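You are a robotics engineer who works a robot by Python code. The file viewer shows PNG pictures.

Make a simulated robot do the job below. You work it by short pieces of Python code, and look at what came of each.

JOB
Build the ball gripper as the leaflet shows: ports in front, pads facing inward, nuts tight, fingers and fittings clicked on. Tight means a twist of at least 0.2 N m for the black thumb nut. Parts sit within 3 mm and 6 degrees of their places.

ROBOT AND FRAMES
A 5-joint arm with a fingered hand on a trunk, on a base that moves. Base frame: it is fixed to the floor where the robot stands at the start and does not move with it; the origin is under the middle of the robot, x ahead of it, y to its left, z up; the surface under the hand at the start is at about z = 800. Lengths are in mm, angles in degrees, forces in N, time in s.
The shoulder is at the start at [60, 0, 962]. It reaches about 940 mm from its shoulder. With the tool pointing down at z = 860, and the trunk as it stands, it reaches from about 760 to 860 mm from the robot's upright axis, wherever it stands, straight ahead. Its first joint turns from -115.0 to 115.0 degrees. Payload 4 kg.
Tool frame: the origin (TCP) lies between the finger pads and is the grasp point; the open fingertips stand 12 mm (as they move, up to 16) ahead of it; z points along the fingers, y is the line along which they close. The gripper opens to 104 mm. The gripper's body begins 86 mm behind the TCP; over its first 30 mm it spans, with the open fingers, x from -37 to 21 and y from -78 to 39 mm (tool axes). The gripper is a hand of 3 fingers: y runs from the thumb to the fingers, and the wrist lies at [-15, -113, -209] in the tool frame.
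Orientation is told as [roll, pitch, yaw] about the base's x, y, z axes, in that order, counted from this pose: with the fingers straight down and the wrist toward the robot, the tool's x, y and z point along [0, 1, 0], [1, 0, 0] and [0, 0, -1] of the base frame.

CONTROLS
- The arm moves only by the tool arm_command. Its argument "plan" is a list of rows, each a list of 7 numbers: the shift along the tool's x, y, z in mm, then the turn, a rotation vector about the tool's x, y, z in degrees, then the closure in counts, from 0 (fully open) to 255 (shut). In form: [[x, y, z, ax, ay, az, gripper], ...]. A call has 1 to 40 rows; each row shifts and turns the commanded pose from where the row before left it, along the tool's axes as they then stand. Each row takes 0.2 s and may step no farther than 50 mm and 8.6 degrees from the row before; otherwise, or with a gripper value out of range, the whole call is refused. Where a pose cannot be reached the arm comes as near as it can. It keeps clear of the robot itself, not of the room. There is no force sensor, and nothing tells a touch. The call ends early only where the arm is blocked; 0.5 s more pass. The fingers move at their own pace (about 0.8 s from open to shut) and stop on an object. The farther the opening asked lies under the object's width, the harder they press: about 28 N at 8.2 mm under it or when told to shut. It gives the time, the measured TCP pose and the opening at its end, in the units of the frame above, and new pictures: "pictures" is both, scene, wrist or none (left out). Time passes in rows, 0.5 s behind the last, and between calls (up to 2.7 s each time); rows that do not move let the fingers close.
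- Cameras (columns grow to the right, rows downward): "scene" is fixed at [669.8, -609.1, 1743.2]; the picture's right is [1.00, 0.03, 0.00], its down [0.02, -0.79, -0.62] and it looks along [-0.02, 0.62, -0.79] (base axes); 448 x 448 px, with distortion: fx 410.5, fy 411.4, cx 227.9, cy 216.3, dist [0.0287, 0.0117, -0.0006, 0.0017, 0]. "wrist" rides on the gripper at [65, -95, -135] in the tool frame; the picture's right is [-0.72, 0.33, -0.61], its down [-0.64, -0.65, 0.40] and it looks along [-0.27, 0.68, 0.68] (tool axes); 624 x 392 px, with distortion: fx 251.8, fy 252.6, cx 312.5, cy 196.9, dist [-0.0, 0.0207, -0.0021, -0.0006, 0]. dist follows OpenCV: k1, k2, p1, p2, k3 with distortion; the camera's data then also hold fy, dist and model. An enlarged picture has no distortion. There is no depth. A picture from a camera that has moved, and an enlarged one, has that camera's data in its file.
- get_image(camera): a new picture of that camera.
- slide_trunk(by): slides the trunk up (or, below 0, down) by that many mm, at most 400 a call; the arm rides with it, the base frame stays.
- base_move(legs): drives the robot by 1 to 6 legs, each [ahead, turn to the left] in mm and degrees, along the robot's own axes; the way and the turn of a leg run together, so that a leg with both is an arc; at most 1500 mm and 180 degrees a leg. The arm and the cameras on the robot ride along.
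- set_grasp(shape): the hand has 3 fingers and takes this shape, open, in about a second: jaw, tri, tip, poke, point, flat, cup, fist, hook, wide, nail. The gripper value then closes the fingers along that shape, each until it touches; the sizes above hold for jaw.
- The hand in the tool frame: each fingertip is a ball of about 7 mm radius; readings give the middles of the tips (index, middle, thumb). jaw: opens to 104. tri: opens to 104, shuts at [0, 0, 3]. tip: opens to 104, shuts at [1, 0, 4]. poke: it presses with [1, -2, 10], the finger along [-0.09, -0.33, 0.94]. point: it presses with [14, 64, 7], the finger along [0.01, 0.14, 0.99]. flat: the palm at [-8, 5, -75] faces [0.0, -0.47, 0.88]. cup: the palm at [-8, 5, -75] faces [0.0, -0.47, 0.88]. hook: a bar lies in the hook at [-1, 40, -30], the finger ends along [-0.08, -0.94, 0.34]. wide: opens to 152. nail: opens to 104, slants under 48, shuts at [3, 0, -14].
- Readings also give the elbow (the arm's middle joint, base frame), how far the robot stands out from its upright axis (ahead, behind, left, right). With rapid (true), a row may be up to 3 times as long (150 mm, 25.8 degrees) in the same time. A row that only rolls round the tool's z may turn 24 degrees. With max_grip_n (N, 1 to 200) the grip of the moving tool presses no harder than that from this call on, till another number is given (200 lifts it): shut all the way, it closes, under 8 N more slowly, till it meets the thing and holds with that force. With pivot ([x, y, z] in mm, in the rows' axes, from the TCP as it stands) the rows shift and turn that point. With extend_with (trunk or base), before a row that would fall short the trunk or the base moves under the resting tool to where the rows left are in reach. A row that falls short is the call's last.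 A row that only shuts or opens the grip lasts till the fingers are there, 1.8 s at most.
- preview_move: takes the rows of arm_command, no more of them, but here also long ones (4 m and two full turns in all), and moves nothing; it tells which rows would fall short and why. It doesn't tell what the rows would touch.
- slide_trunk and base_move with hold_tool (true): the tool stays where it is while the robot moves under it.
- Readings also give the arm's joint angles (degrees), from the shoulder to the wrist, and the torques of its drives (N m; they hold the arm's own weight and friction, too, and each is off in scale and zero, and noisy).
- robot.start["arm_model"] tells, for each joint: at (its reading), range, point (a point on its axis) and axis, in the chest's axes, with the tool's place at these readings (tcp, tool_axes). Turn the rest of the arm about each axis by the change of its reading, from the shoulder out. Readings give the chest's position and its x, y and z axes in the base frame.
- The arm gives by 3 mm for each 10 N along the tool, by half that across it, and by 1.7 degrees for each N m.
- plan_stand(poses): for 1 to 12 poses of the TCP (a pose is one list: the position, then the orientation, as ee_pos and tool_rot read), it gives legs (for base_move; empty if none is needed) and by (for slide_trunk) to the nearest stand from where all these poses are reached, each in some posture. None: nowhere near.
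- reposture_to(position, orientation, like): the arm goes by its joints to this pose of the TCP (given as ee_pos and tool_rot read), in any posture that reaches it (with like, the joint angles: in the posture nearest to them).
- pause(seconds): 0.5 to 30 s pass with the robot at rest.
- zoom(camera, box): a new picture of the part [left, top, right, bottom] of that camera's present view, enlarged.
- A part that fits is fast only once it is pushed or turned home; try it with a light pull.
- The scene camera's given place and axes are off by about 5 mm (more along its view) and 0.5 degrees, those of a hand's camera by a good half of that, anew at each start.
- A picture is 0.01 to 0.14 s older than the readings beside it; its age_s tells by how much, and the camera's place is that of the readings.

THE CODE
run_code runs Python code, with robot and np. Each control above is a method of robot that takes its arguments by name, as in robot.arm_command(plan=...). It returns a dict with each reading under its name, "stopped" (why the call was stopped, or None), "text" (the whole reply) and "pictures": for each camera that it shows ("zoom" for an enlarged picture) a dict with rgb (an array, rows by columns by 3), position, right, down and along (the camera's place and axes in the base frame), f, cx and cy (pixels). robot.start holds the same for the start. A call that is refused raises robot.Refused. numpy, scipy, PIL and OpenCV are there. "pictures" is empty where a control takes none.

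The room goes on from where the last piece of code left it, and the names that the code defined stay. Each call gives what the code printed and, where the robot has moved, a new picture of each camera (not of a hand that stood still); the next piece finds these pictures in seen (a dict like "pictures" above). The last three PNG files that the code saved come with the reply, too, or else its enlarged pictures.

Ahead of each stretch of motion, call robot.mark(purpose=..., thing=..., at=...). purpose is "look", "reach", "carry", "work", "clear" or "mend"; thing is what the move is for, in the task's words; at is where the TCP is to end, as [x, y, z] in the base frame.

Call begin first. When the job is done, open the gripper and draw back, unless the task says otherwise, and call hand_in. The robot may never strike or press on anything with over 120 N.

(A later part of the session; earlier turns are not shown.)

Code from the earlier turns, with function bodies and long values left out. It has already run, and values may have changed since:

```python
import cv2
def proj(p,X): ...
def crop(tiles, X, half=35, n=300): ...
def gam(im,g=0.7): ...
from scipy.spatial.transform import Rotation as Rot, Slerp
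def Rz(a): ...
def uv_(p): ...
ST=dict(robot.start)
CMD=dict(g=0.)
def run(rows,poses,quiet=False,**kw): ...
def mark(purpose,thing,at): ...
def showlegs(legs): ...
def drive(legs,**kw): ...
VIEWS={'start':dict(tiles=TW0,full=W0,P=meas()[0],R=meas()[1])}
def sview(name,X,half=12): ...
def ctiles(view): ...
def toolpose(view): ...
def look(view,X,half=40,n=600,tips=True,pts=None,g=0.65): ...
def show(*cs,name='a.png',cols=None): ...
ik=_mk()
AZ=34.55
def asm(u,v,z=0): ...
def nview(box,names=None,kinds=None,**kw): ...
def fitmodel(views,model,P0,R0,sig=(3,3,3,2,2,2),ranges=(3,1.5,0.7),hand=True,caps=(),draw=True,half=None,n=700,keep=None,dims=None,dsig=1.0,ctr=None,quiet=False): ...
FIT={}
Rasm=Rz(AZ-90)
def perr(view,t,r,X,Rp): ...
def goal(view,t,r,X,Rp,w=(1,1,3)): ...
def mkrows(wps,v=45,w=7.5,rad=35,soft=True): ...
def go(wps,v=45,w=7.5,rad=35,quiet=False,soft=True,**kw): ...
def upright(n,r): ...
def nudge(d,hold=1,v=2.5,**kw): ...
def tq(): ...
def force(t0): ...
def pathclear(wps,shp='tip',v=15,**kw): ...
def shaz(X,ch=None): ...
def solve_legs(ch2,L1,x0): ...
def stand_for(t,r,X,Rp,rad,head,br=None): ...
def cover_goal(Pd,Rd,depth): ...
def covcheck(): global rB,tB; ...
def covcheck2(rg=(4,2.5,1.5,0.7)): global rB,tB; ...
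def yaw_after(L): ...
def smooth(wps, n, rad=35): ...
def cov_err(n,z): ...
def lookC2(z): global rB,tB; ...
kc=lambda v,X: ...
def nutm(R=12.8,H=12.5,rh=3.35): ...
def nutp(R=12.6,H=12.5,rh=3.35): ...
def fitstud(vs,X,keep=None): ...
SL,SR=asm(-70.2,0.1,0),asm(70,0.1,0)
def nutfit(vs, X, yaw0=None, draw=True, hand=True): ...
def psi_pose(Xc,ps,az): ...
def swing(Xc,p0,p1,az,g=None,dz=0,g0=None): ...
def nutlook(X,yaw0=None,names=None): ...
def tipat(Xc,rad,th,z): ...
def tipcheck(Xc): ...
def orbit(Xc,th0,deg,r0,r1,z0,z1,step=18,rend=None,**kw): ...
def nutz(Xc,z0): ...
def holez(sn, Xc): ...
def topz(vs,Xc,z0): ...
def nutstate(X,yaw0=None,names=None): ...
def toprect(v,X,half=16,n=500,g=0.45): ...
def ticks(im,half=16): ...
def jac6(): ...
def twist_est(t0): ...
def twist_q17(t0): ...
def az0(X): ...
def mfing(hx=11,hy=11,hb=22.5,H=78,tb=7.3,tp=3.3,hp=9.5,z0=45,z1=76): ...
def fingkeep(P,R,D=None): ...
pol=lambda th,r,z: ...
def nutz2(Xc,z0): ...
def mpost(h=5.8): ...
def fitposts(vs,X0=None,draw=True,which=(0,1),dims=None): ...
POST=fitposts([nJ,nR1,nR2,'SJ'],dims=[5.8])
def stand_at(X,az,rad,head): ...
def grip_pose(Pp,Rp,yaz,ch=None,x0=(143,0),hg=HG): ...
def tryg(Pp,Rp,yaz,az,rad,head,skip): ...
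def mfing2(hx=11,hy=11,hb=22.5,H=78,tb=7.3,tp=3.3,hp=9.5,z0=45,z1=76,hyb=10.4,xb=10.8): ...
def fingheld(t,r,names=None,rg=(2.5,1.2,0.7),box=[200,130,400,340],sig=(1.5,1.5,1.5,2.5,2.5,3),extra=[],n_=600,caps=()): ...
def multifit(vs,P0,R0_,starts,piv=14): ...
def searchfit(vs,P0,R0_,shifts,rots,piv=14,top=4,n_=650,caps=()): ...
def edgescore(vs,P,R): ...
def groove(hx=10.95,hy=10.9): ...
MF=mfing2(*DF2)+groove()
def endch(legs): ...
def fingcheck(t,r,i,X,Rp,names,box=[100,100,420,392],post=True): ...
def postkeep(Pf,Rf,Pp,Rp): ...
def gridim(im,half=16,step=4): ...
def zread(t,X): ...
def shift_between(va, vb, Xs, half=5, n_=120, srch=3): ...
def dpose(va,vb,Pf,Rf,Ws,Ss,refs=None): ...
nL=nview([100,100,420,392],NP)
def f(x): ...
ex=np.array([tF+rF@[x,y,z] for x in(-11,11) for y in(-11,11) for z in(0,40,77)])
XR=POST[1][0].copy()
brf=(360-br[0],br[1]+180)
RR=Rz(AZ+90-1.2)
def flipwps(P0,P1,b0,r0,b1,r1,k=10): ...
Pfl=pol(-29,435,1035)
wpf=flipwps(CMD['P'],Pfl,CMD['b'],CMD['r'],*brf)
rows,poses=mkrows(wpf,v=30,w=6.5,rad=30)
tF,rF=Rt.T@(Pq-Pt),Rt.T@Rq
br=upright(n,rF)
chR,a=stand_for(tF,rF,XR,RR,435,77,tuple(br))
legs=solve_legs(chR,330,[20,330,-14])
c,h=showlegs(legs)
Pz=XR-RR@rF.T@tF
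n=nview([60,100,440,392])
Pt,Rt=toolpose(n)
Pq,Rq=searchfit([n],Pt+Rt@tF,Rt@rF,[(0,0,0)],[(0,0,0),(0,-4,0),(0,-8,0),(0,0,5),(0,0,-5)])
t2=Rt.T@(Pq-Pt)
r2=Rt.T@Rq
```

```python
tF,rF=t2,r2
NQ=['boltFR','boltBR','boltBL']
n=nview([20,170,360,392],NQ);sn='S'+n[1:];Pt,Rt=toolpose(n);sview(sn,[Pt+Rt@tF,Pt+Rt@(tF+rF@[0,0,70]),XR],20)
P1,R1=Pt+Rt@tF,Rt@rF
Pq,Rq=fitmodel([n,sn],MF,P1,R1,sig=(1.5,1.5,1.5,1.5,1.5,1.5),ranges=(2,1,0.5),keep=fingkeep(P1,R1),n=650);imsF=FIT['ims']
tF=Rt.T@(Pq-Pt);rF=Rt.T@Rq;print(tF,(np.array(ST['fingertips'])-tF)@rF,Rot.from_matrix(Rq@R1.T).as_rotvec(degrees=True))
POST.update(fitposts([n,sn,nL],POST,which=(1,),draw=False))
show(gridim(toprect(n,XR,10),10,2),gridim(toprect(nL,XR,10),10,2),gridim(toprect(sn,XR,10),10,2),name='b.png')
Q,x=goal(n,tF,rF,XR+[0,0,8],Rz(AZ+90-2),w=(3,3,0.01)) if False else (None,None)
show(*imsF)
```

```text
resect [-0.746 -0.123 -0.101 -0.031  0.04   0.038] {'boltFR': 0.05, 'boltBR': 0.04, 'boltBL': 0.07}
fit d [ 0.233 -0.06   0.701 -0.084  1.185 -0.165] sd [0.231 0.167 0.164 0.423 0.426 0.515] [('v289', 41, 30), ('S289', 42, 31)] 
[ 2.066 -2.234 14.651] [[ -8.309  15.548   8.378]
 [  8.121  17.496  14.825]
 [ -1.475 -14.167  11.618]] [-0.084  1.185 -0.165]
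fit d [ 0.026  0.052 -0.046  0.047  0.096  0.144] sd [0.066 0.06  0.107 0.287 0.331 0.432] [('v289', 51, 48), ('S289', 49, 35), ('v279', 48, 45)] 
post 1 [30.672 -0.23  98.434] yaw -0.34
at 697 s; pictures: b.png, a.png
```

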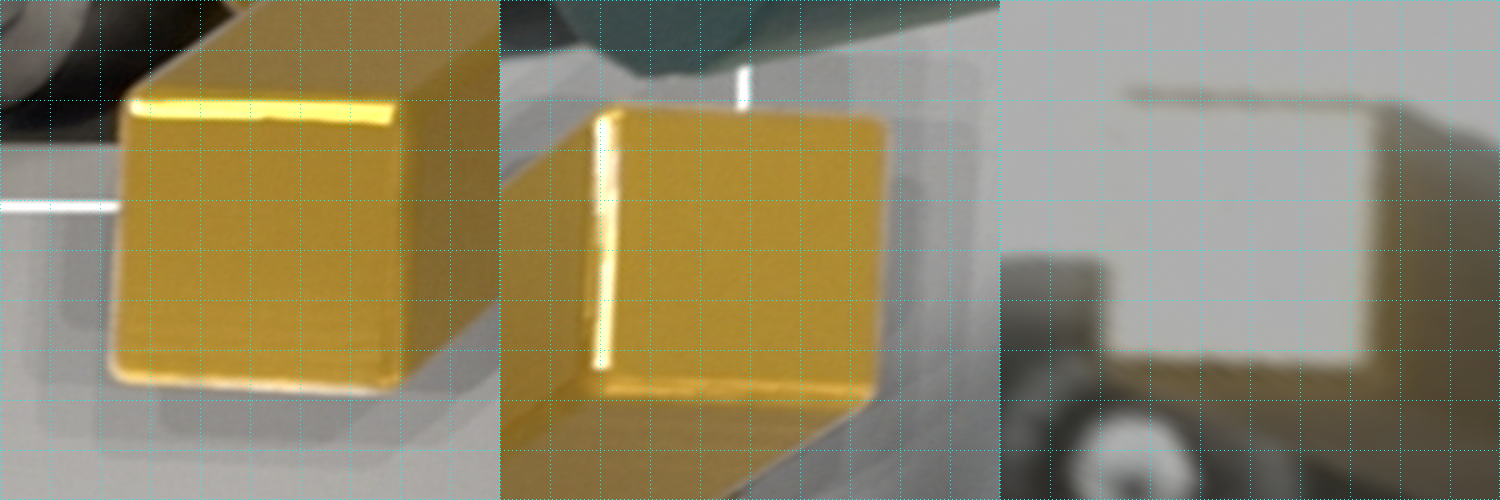

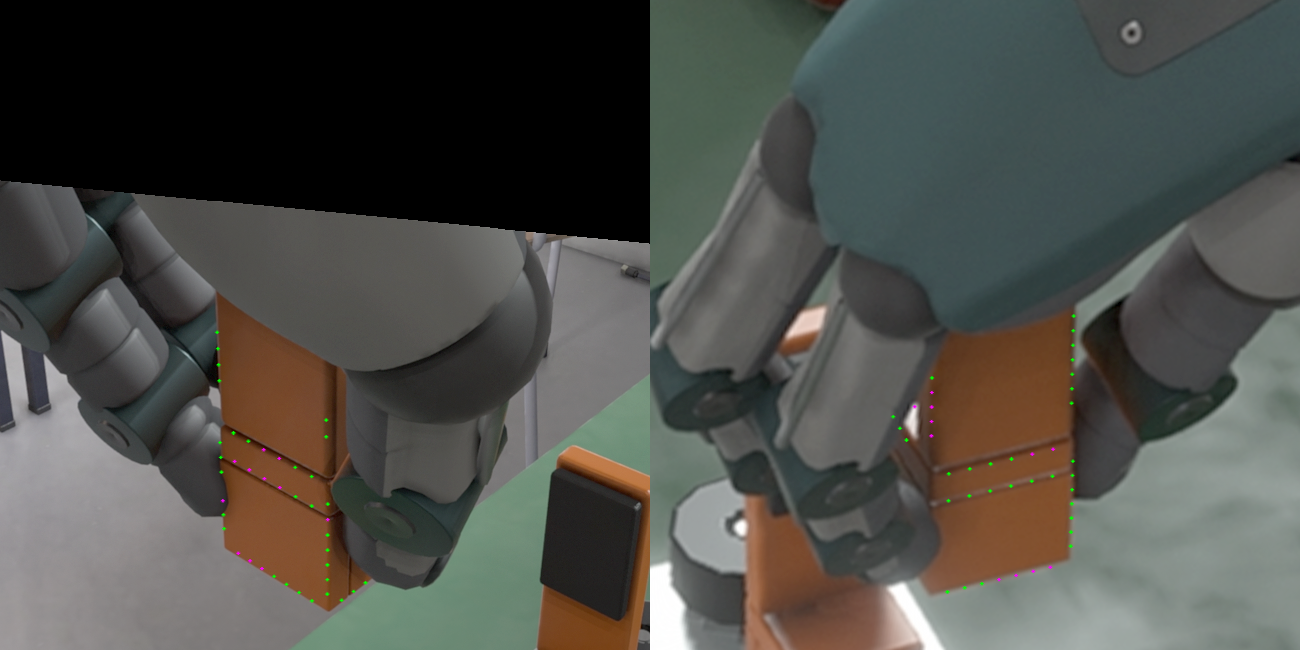

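```python
XR=asm(30.65,-0.28,98.7);RR=Rz(AZ+90-2.3);POST[1]=(XR,RR)
Q,x=goal(n,tF,rF,XR+[0,0,5.5],RR,w=(3,3,0.7))
wp=[(Q+[0,0,22],x[0],x[1]),(Q,x[0],x[1])]
pathclear(wp,'jaw',rad=15,gap=16,extra=ex,skip=('fingA','fingAb','postR'))
run(*smooth(wp,11,rad=15))
n,tF,rF,e,a=fingcheck(tF,rF,1,XR,RR,NQ,box=[60,130,400,392]);print(tq())
```

```text
goal [222.57  148.831] left over rot [-0.05  -0.117  2.429]
clearance [('stack', (24.2, 'part')), ('studR', (28.0, 'part')), ('fingLb', (37.7, 'tip1')), ('postL', (45.5, 'part'))]
t 699.6 P [484.3 217.2 953.6] uv [ 95.766 522.064] P-cmd [-0.236 -0.227  0.094] rot err [-0.09  -0.043 -0.17 ] gap 14.8 tips [[6.4, 13.8, 4.4], [-11.3, 15.2, 4.2], [-0.2, -16.1, 2.8]] stop None
resect [-1.454 -0.306 -0.289 -0.008  0.052  0.01 ] {'boltFR': 0.12, 'boltBR': 0.05, 'boltBL': 0.06}
fit d [ 0.226 -0.47  -0.502 -1.712 -0.691  1.004] sd [0.247 0.174 0.175 0.492 0.437 0.64 ] [('v290', 39, 29), ('S290', 34, 30)] 
change in hand [0.469 0.476 0.324] [-1.556  2.518 -1.43 ] gap 14.8 [[6.4, 13.8, 4.4], [-11.3, 15.2, 4.2], [-0.2, -16.1, 2.8]]
v290 part error uvz [-0.028 -0.983  4.669] rot [-0.955 -2.682  4.503]
[  0.13 -18.07  -5.35   0.66   0.11]
at 700 s; pictures: scene, wrist, a.png, b.png
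```

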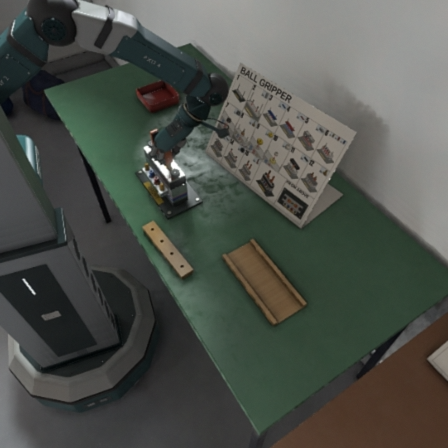

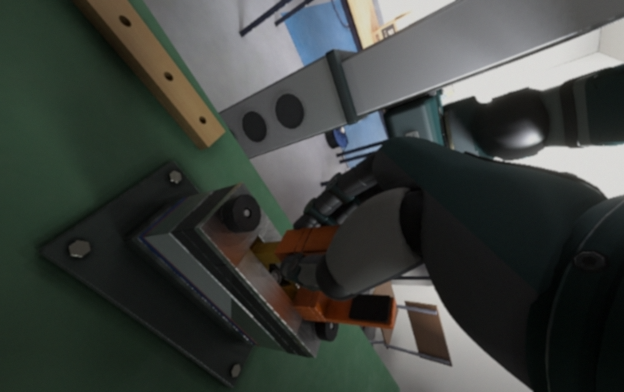

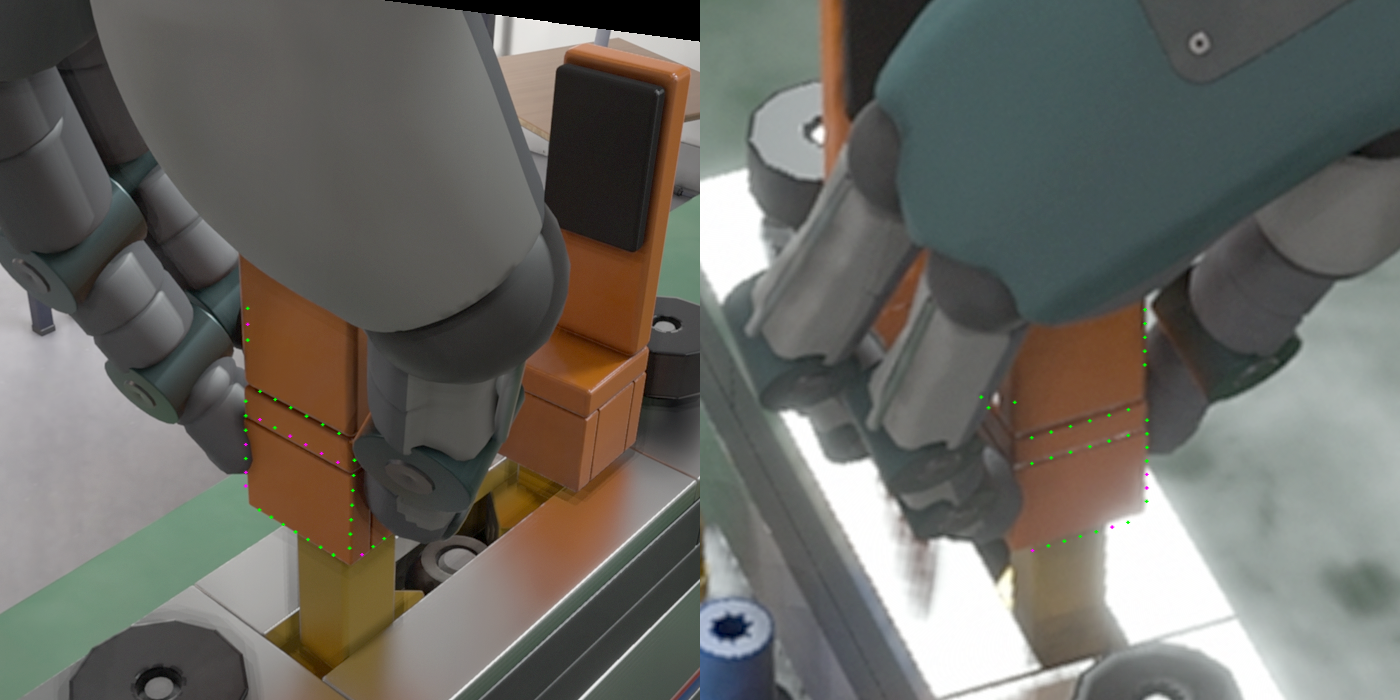

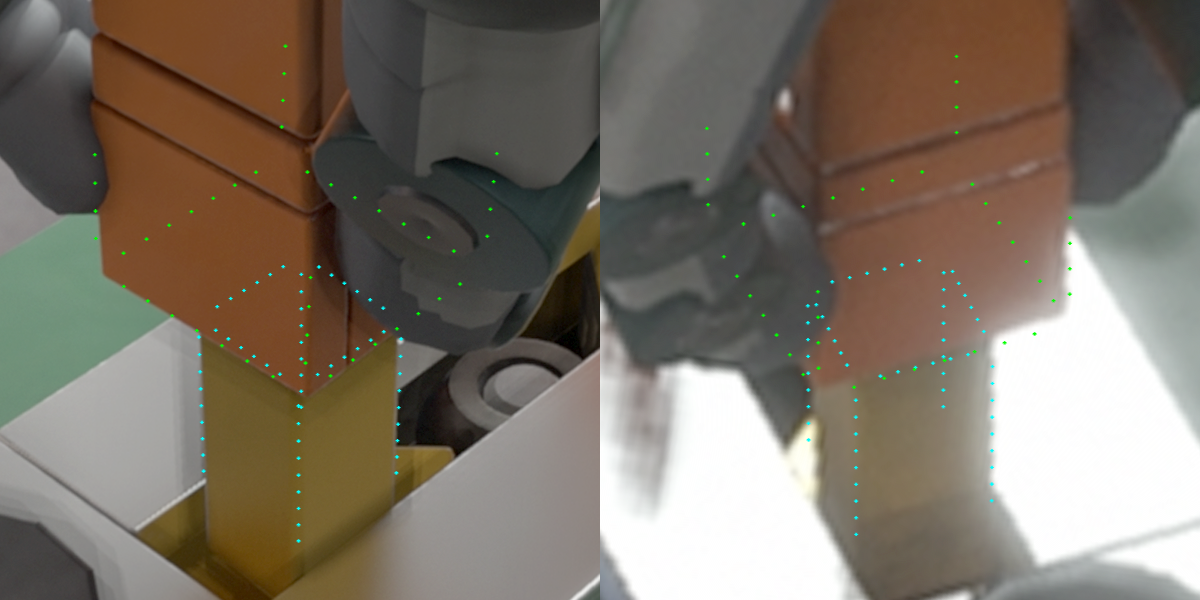

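```python
def keepR(v,Xm):
    x,y,z=Xm.T;back=x<-10.5
    if v[0]=='S':return back&(((y<-10.2)&(z<42))|((np.abs(y)<10)&(z<23))|((y>10.2)&(z>18)&(z<42)))
    return (back&(((y>10.2)&(z<47)&((z<4)|(z>14)))|((np.abs(y)<10)&(z<23))|((y<-10.2)&(z<16))))|((y<-10.5)&(z<0.1)&(x<-2))
def fingR(t,r,sigr=1.5,n=None,draw=True):
    n=n or nview([60,130,400,392],NQ);sn='S'+n[1:];Pt,Rt=toolpose(n);P0=Pt+Rt@t;R0_=Rt@r
    if sn not in VIEWS:sview(sn,[P0,P0+R0_@[0,0,50],XR],20)
    P0,R0_=fitmodel([n,sn],MF,P0,R0_,sig=(1.5,1.5,1.5,sigr,sigr,sigr),ranges=(1.8,1,0.6),keep=keepR,hand=False,n=650,half=36,ctr=[-5,0,18],draw=draw)
    t2=Rt.T@(P0-Pt);r2=Rt.T@R0_;print('change in hand',t2-t,Rot.from_matrix(r2@r.T).as_rotvec(degrees=True),'gap',ST['finger_gap']);e,a=perr(n,t2,r2,XR,RR);return n,t2,r2,e,a
_=fingR(t2,r2,n='v289',draw=False);tA,rA_=_[1:3]
n,tF,rF,e,a=fingR(tA,rA_,n='v290')
Pt,Rt=toolpose(n);Pq,Rq=Pt+Rt@tF,Rt@rF
Pp,Rp=fitmodel([n,'S'+n[1:]],mpost(5.7),XR,RR,sig=(1.2,1.2,0.1,.2,.2,0.5),ranges=(1.5,0.8,0.5),keep=postkeep(Pq,Rq,XR,RR),hand=False,draw=False);print('post',Rasm.T@(Pp-XR))
```

```text
fit d [ 0.275 -0.114  0.48  -0.486  0.56  -0.054] sd [0.232 0.177 0.166 0.357 0.471 0.613] [('v289', 37, 26), ('S289', 37, 23)] 
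change in hand [ 0.063 -0.143 -0.543] [-0.669  0.066  0.317] gap 14.8
v289 part error uvz [12.453 -5.628 86.383] rot [-0.256 -0.34   1.189]
fit d [-0.402  0.052  0.503  0.099  0.64   0.299] sd [0.225 0.191 0.169 0.376 0.415 0.624] [('v290', 37, 22), ('S290', 36, 30)] 
change in hand [-0.44   0.3   -0.366] [-0.53  -0.459 -0.132] gap 14.8
v290 part error uvz [-0.577 -0.806  5.408] rot [-0.228 -0.409  2.98 ]
fit d [ 0.055  0.046  0.     0.01  -0.007  0.033] sd [0.116 0.096 0.1   0.197 0.198 0.47 ] [('v290', 26, 16), ('S290', 21, 12)] 
post [-0.006  0.072  0.   ]
at 700 s; pictures: a.png
```

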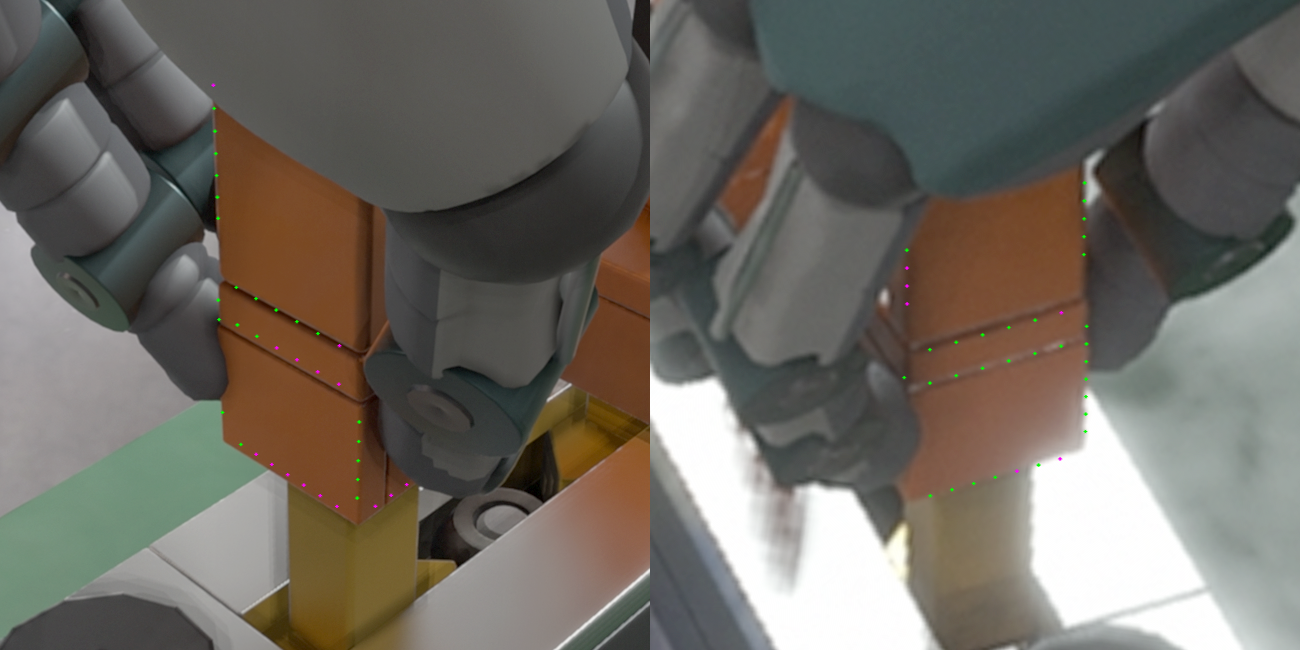

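```python
go([(CMD['P']+Rasm@[0.15,0.4,-4.0],)],v=2,quiet=True)
n,tF,rF,e,a=fingR(tF,rF,sigr=1);T0=tq();print(T0)
def overlayR(n,t,r):
    Pt,Rt=toolpose(n);ims=[]
    for v in(n,'S'+n[1:]):
        c=crop(ctiles(v),XR+[0,0,2],24,600);im=gam(c['rgb'],0.65).copy()
        for uv in proj(c,XR+np.array([m[0] for m in mpost(5.7)])@RR.T):cv2.circle(im,(int(uv[0]*16),int(uv[1]*16)),18,(0,255,255),-1,cv2.LINE_AA,4)
        for uv in proj(c,XR+[0,0,(Pt+Rt@t-XR)[2]]+np.array([m[0] for m in MF if m[0][2]<12])@(Rt@r).T):cv2.circle(im,(int(uv[0]*16),int(uv[1]*16)),18,(0,255,0),-1,cv2.LINE_AA,4)
        ims.append(im)
    show(*ims,name='b.png')
overlayR(n,tF,rF)
```

```text
resect [-0.705 -0.363 -0.178 -0.048  0.028  0.012] {'boltFR': 0.08, 'boltBR': 0.05, 'boltBL': 0.06}
fit d [ 0.094 -0.1   -0.605 -0.266 -0.178  0.134] sd [0.212 0.167 0.167 0.332 0.411 0.566] [('v291', 37, 30), ('S291', 35, 28)] 
change in hand [ 0.338 -0.027  0.52 ] [-0.062  0.323 -0.113] gap 14.8
v291 part error uvz [-0.892 -0.385  0.756] rot [-0.246 -0.835  3.178]
[  0.05 -18.01  -5.95   0.66   0.04]
at 701 s; pictures: scene, wrist, a.png, b.png
```

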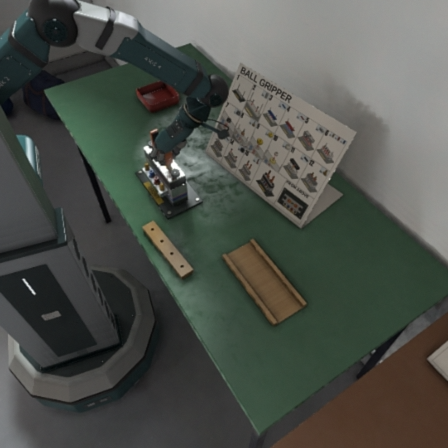

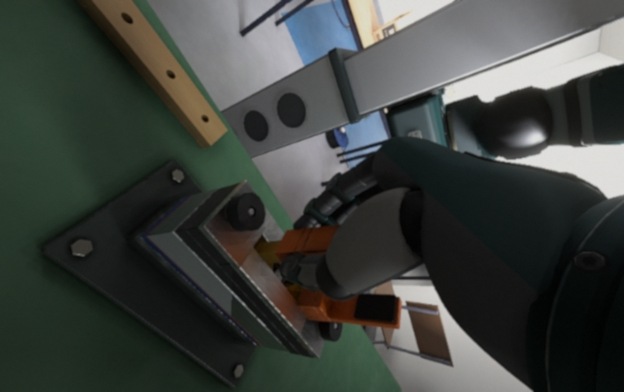

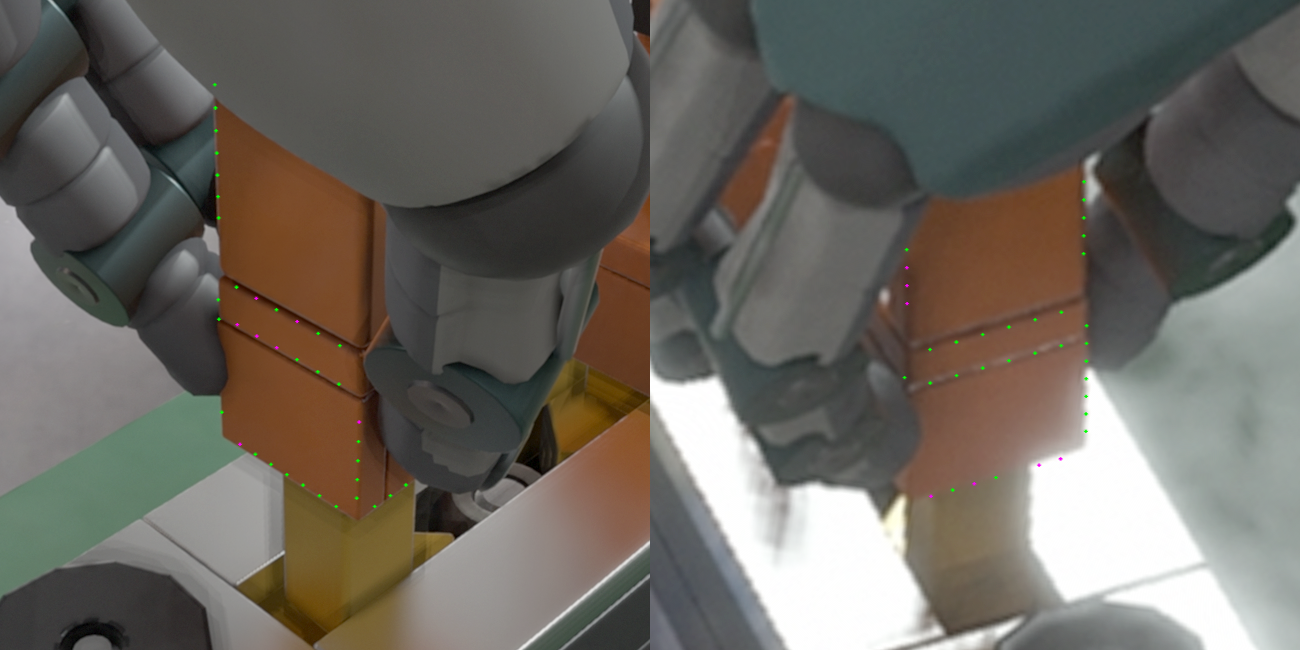

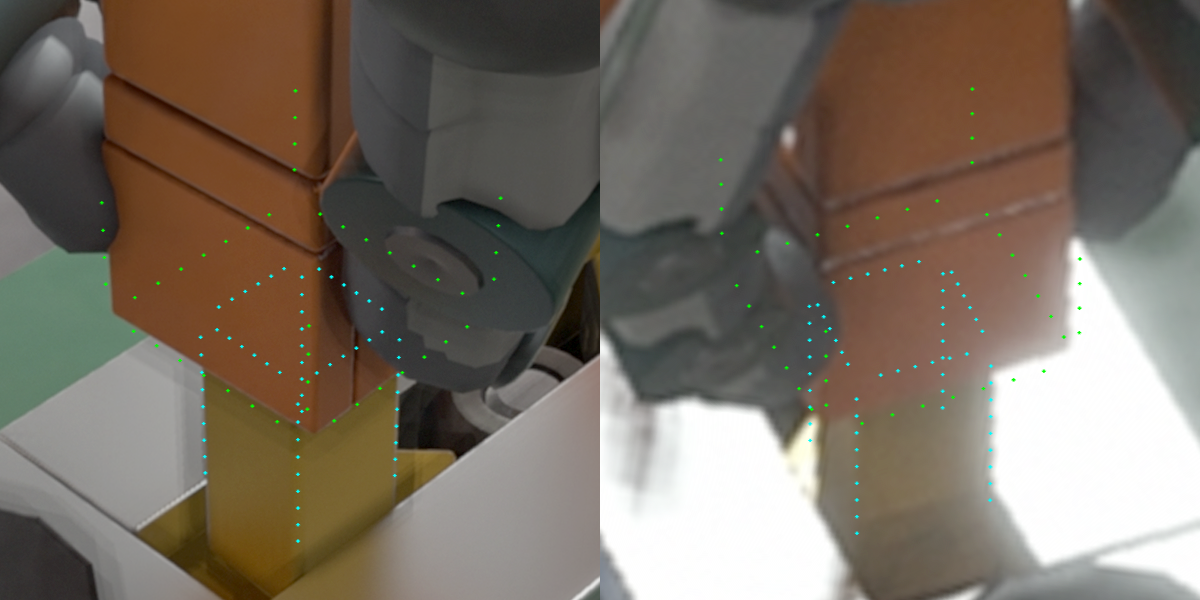

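```python
P_=CMD['P'].copy()
go([(P_+Rasm@[0.65,0.15,-0.2],),(P_+Rasm@[0.65,0.15,-4.2],)],v=1.2,rad=0.2,quiet=True)
print(force(T0))
n,tF,rF,e,a=fingR(tF,rF,sigr=1);print('tool-cmd',toolpose(n)[0]-CMD['P'],toolpose('v291')[0]-P_)
```

```text
[0.509 0.491 1.188]
resect [-0.068 -0.437 -0.421 -0.028  0.017  0.022] {'boltFR': 0.11, 'boltBR': 0.09, 'boltBL': 0.07}
fit d [ 0.12   0.156  0.615  0.396 -0.243 -0.017] sd [0.234 0.182 0.184 0.354 0.482 0.56 ] [('v292', 37, 22), ('S292', 37, 22)] 
change in hand [-0.266 -0.178 -0.561] [ 0.41  -0.17  -0.139] gap 14.8
v292 part error uvz [ 1.062  0.075 -2.799] rot [ 0.314 -0.477  3.026]
tool-cmd [-2.021 -2.795  0.046] [-2.887 -1.682  0.03 ]
at 702 s; pictures: scene, wrist, a.png
```

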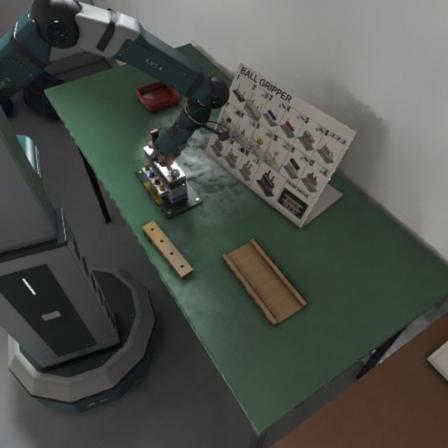

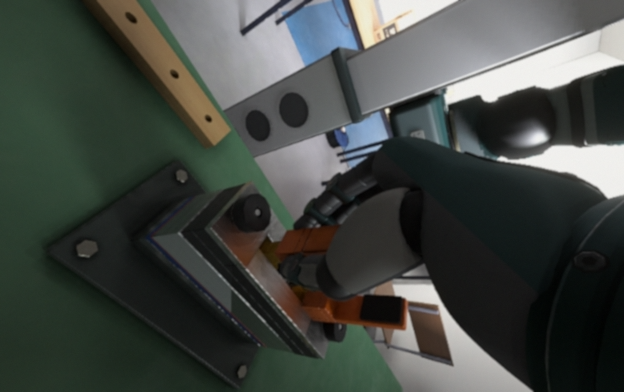

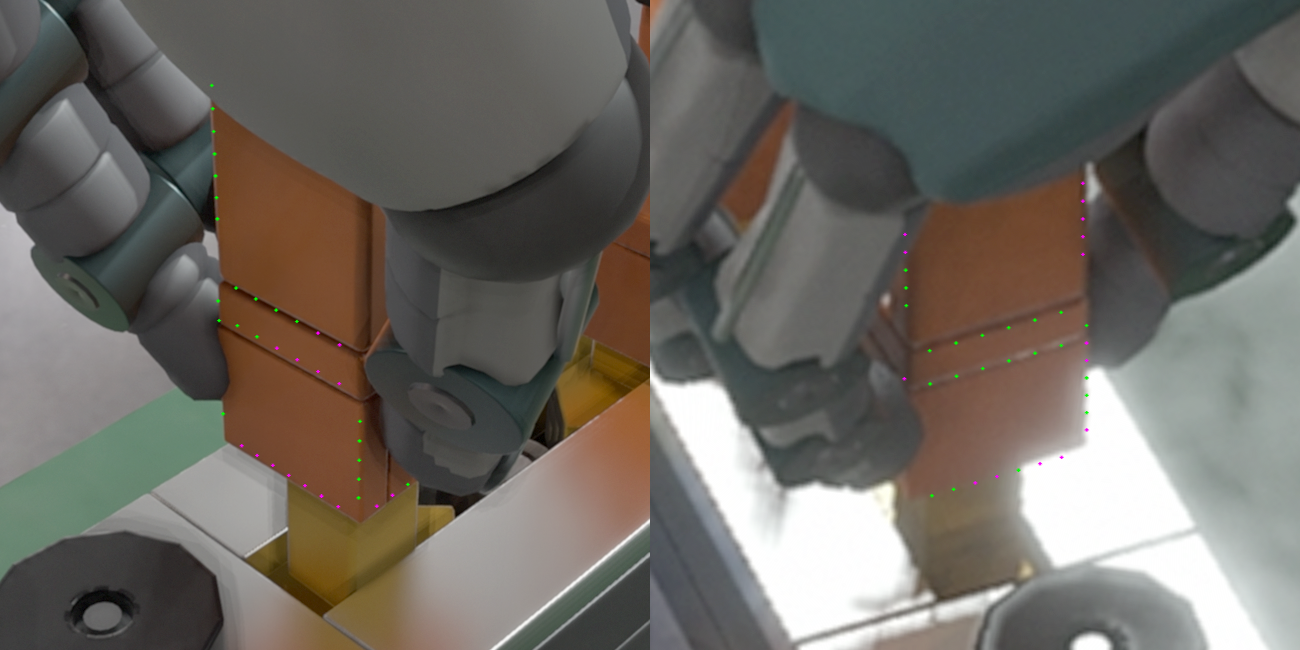

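```python
mark('work','second orange finger',CMD['P']-[0,0,14])
off0=toolpose(n)[0][2]-CMD['P'][2]
go([(CMD['P']+Rasm@[-0.3,-0.1,-14.5],)],v=2.5,quiet=True);Pseat=CMD['P'].copy();print(force(T0))
n,tF,rF,e,a=fingR(tF,rF,sigr=1,draw=False);print('tool-cmd',toolpose(n)[0][2]-CMD['P'][2]-off0);logR=[n]
for i in range(3):
    F=force(T0)
    if F[2]>17:break
    nudge(np.array([0,0,-4.0]),hold=0);print('>>',round(CMD['P'][2]-Pseat[2],1),force(T0))
    n,tF,rF,e,a=fingR(tF,rF,sigr=1);print('tool-cmd',toolpose(n)[0][2]-CMD['P'][2]-off0);logR.append(n)
```

```text
[0.537 0.537 3.807]
resect [-0.888 -0.353 -0.69  -0.029  0.024  0.001] {'boltFR': 0.07, 'boltBR': 0.03, 'boltBL': 0.05}
fit d [-0.238  0.335 -0.297  0.183 -0.282  0.549] sd [0.217 0.206 0.176 0.384 0.45  0.609] [('v293', 37, 22), ('S293', 36, 26)] 
change in hand [-0.281 -0.018  0.421] [ 0.123  0.034 -0.631] gap 14.8
v293 part error uvz [  0.202  -0.162 -16.378] rot [ 0.613 -0.585  3.579]
tool-cmd 1.2245921940736935
>> -4.0 [-0.751  0.87  10.034]
resect [-1.362 -0.362 -0.464 -0.051  0.037  0.051] {'boltFR': 0.06, 'boltBR': 0.04, 'boltBL': 0.09}
fit d [ 0.026  0.03   0.93  -0.243  0.417 -0.122] sd [0.255 0.173 0.173 0.355 0.419 0.613] [('v294', 37, 31), ('S294', 35, 28)] 
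change in hand [-0.332 -0.023 -0.87 ] [-0.407 -0.059  0.28 ] gap 14.9
v294 part error uvz [  0.613  -0.117 -16.066] rot [ 0.229 -0.537  3.444]
tool-cmd 4.60256712253431
>> -8.0 [-0.011  2.421 17.949]
resect [-0.863 -0.972  0.182 -0.034  0.038  0.052] {'boltFR': 0.05, 'boltBR': 0.05, 'boltBL': 0.07}
fit d [-0.266  0.32   0.942 -0.081 -0.272 -0.606] sd [0.235 0.161 0.175 0.368 0.394 0.517] [('v295', 37, 32), ('S295', 36, 26)] 
change in hand [-0.718  0.034 -0.737] [0.371 0.219 0.512] gap 15.3
v295 part error uvz [  0.681  -0.241 -16.263] rot [ 0.502 -0.757  2.796]
tool-cmd 7.459903009341133
at 705 s; pictures: scene, wrist, a.png
```

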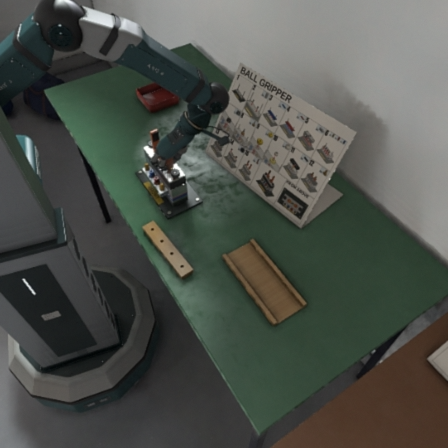

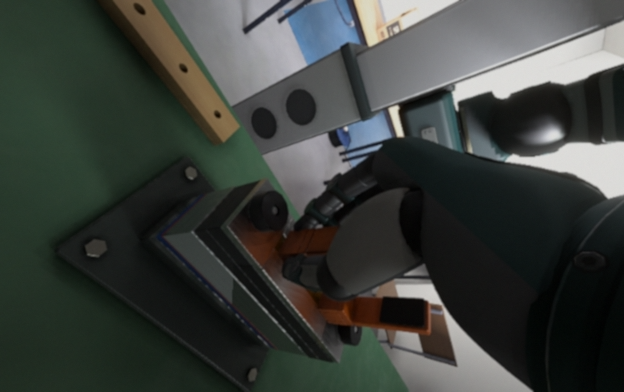

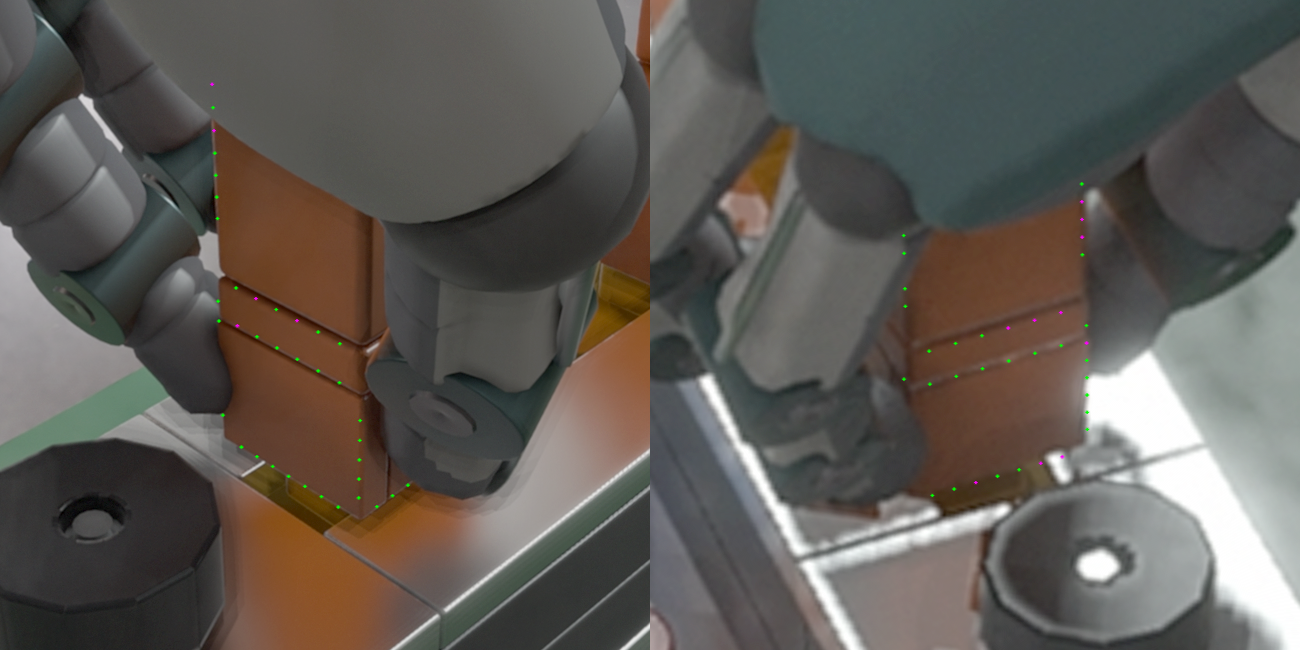

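```python
nP=n;zP=toolpose(n)[0][2]
Pt_=CMD['P'].copy();Pt_[2]=Pseat[2]+3.5
go([(Pt_,)],v=3,soft=False,quiet=True);print(force(T0))
n,tF,rF,e,a=fingR(tF,rF,sigr=1);print('tool-cmd',toolpose(n)[0][2]-CMD['P'][2]-off0,'tool rose',toolpose(n)[0][2]-zP)
PfR=XR+Rasm@[0.6,-0.2,-16.3]
WsR=[(-11,-11,0),(-11,11,20)];SsR=[(-11,-11,19),(-11,8,19)];refR=[asm(49,8,79.3),SR+[0,0,93.6]]
for va,vb in((logR[0],nP),(nP,n)):dpose(va,vb,PfR,RR,WsR,SsR,refR)
```

```text
[-0.251  2.157 -3.1  ]
resect [-0.923 -0.535 -0.484  0.012  0.041  0.092] {'boltFR': 0.09, 'boltBR': 0.05, 'boltBL': 0.13}
fit d [ 0.508 -0.74  -0.967  0.305  0.588 -0.223] sd [0.196 0.179 0.177 0.361 0.394 0.56 ] [('v296', 37, 28), ('S296', 36, 24)] 
change in hand [1.177 0.024 0.594] [-0.193 -0.602  0.299] gap 15.6
v296 part error uvz [  0.546  -0.495 -14.39 ] rot [ 0.089 -0.191  2.606]
tool-cmd -1.1948648427215858 tool rose 2.8452321479372813
v293 v295 d uvz [ 0.012 -0.014 -0.937] res 0.94 ref [[-0.18, -0.06], [-0.12, -0.12]]
v295 v296 d uvz [ 0.185 -0.08   1.707] res 1.46 ref [[0.06, 0.0], [0.0, 0.0]]
at 707 s; pictures: scene, wrist, a.png
```

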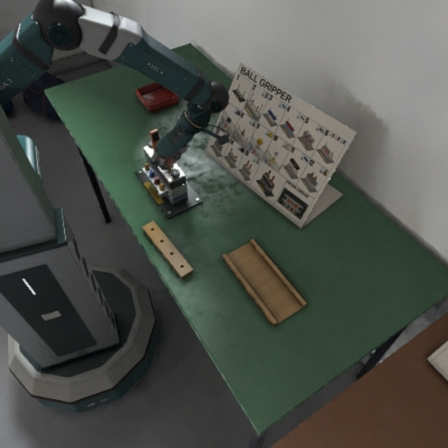

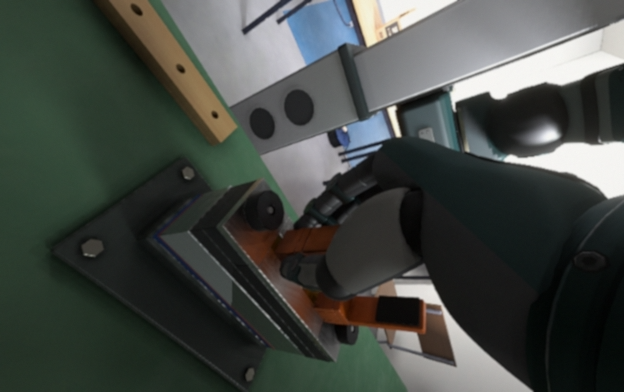

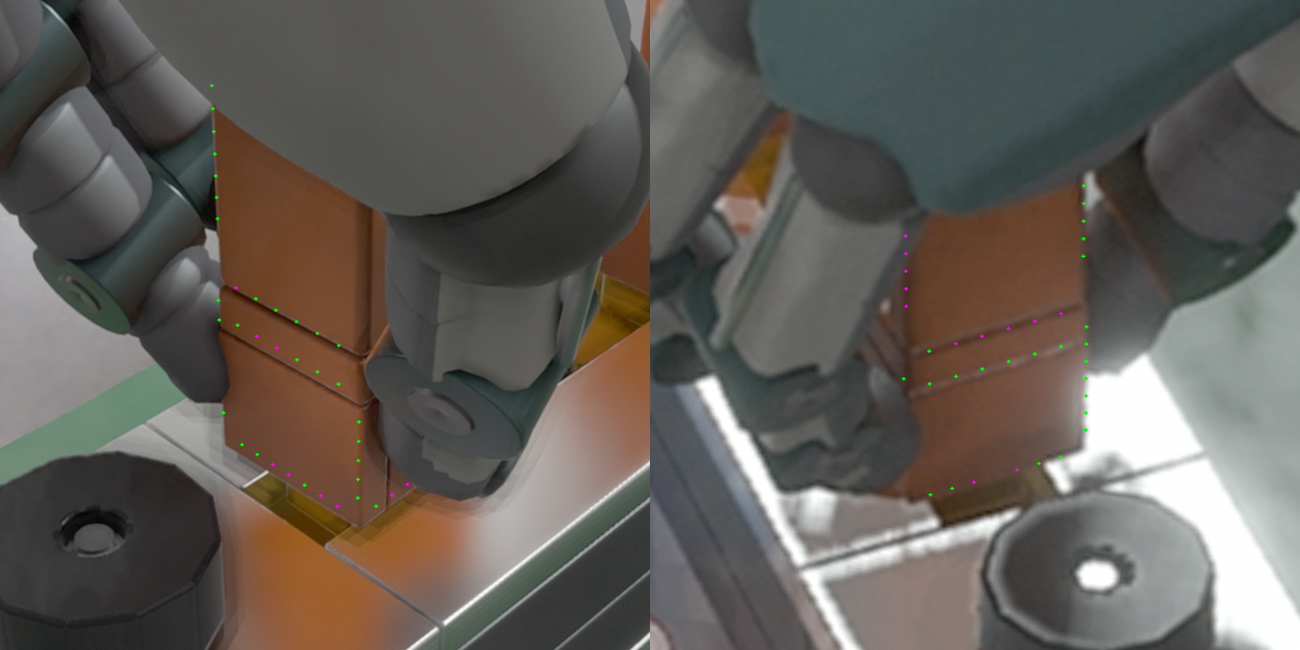

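```python
for nm,p in(('corner',(-11,-11,0)),('far corner',(-11,9,0)),('grooves',(-11,0,19.5)),('jaw',(-6,6,-7))):
    Xp=PfR+RR@np.array(p,float)
    for va,vb in((logR[0],nP),(nP,n)):
        w=shift_between(va,vb,[Xp],half=3)[0];s=shift_between('S'+va[1:],'S'+vb[1:],[Xp],half=4)[0]
        print(nm,va,vb,'wrist',np.round(w[:3],2),'down.z',round(w[4][2],2),'scene',np.round(s[:3],2),round(s[4][2],2))
show(*[look(v,PfR+RR@[-8,0,0],18,530,tips=False,g=0.5) for v in(logR[0],nP,n)],*[look('S'+v[1:],PfR+RR@[-8,0,6],22,530,tips=False,g=0.6) for v in(logR[0],nP,n)],cols=3,name='b.png')
```

```text
corner v293 v295 wrist [-0.15 -0.05  0.99] down.z -0.74 scene [0.07 0.   0.85] -0.71
corner v295 v296 wrist [ 0.15 -0.2   0.93] down.z -0.75 scene [-0.13 -0.33  0.71] -0.71
far corner v293 v295 wrist [-0.15 -0.1   0.97] down.z -0.78 scene [0.   0.2  0.94] -0.71
far corner v295 v296 wrist [-0.1  -0.4   0.97] down.z -0.78 scene [ 0.07 -0.27  0.94] -0.71
grooves v293 v295 wrist [0.55 0.35 0.98] down.z -0.82 scene [ 1.6  -0.33  0.94] -0.72
grooves v295 v296 wrist [0.85 0.05 0.98] down.z -0.82 scene [ 0.53 -0.73  0.95] -0.72
jaw v293 v295 wrist [-0.05 -0.15  0.99] down.z -0.76 scene [0.   0.2  0.97] -0.71
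jaw v295 v296 wrist [0.05 0.   0.95] down.z -0.77 scene [ 0.07 -0.27  0.96] -0.71
at 707 s; pictures: b.png
```

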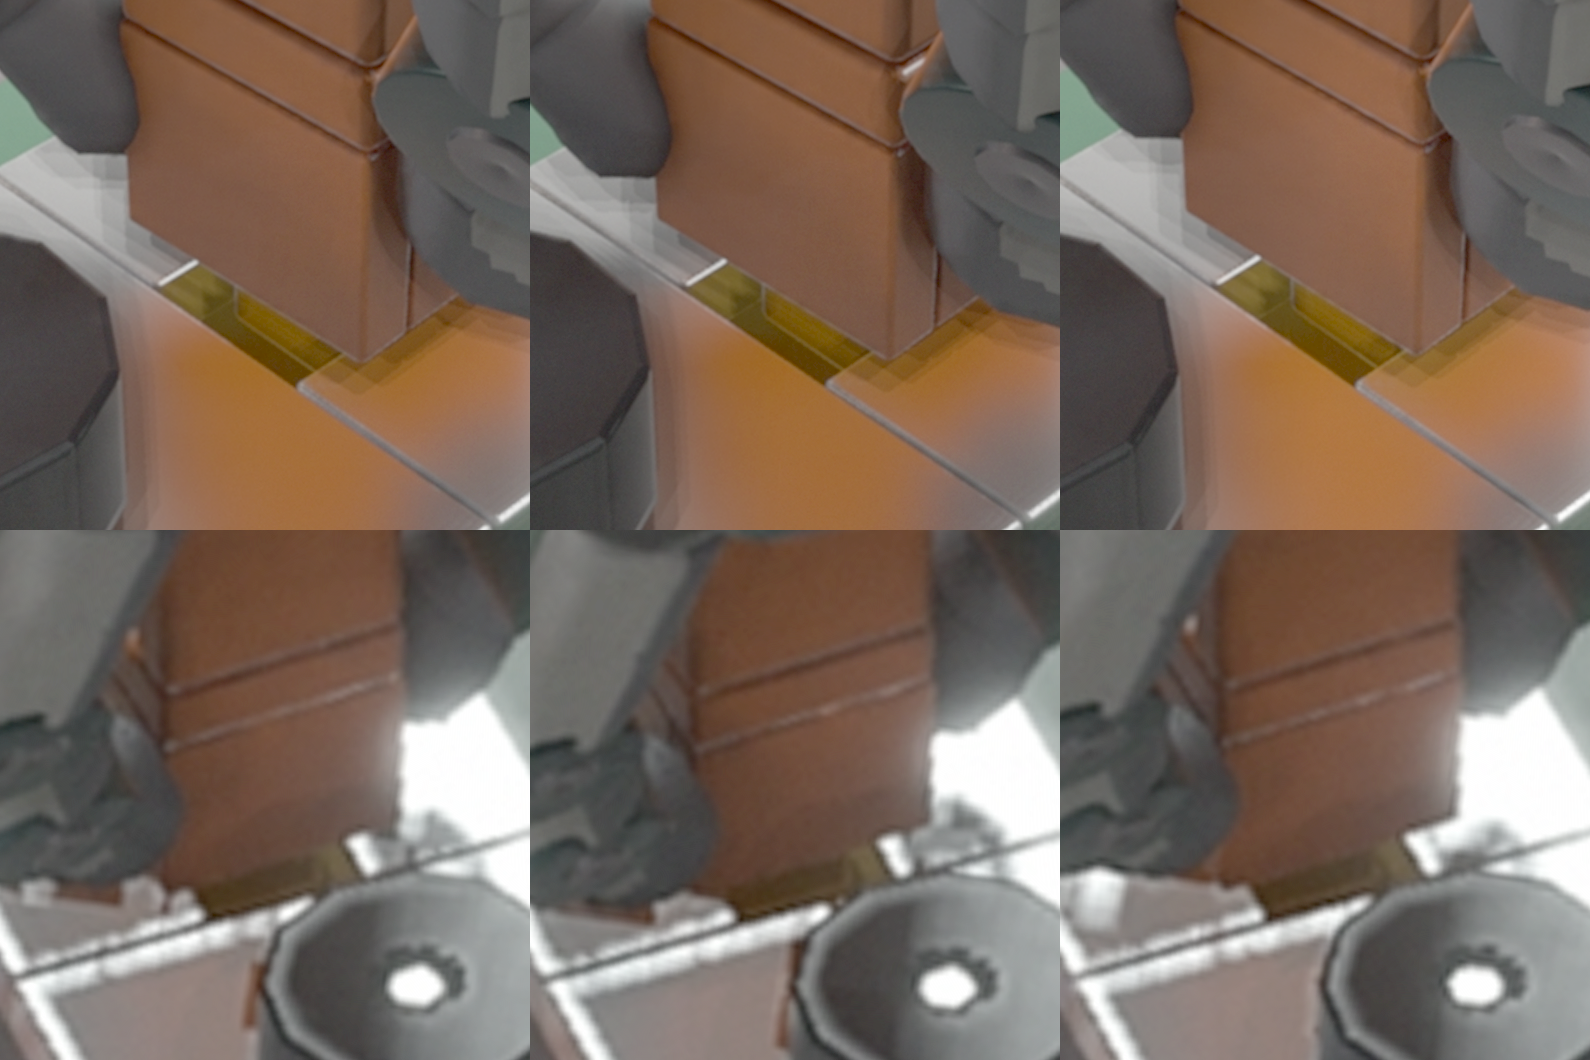

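```python
nQ=n
go([(CMD['P']+[0,0,1.0],)],v=0.6,soft=False,quiet=True);print(force(T0))
n,tF,rF,e,a=fingR(tF,rF,sigr=1,draw=False);print('tool-cmd',toolpose(n)[0][2]-CMD['P'][2]-off0,'tool rose',toolpose(n)[0][2]-toolpose(nQ)[0][2])
for nm,p in(('corner',(-11,-11,0)),('far corner',(-11,9,0)),('jaw',(-6,6,-7))):
    Xp=PfR+RR@np.array(p,float);w=shift_between(nQ,n,[Xp],half=3)[0];s=shift_between('S'+nQ[1:],'S'+n[1:],[Xp],half=4)[0];print(nm,'wrist',np.round(w[:3],2),'scene',np.round(s[:3],2))
show(*[look(v,PfR+RR@[-8,0,0],18,530,tips=False,g=0.5) for v in(nP,nQ,n)],*[look('S'+v[1:],PfR+RR@[-8,0,6],22,530,tips=False,g=0.6) for v in(nP,nQ,n)],cols=3,name='b.png')
```

```text
[0.013 0.718 0.743]
resect [-0.047 -0.021 -0.571 -0.003  0.012  0.008] {'boltFR': 0.1, 'boltBR': 0.07, 'boltBL': 0.04}
fit d [-0.189  0.404 -0.547  0.841 -0.585  0.213] sd [0.216 0.161 0.173 0.333 0.409 0.523] [('v297', 37, 32), ('S297', 37, 26)] 
change in hand [-0.218 -0.103  0.663] [ 0.836 -0.313 -0.545] gap 16.0
v297 part error uvz [ -0.003   0.106 -11.791] rot [1.02  0.16  2.874]
tool-cmd 0.9510877855059334 tool rose 3.145952628227519
corner wrist [-0.05 -0.05  0.67] scene [-3.    3.    0.52]
far corner wrist [ 0.75 -2.95  0.98] scene [0.   0.27 0.85]
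jaw wrist [0.95 0.85 0.71] scene [0.   0.27 0.92]
at 708 s; pictures: scene, wrist, a.png, b.png
```

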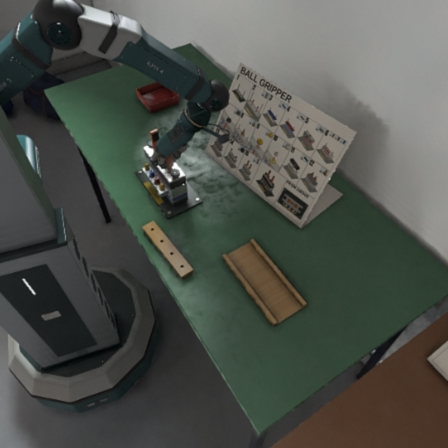

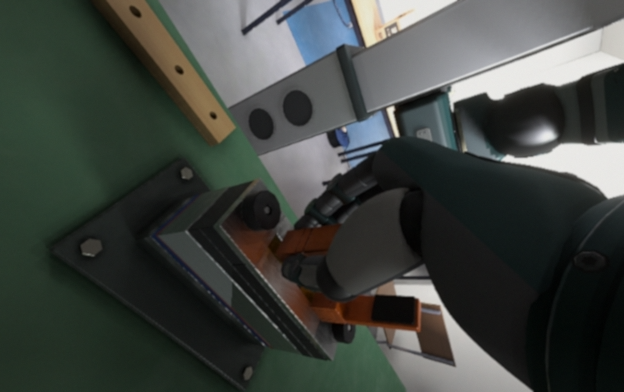

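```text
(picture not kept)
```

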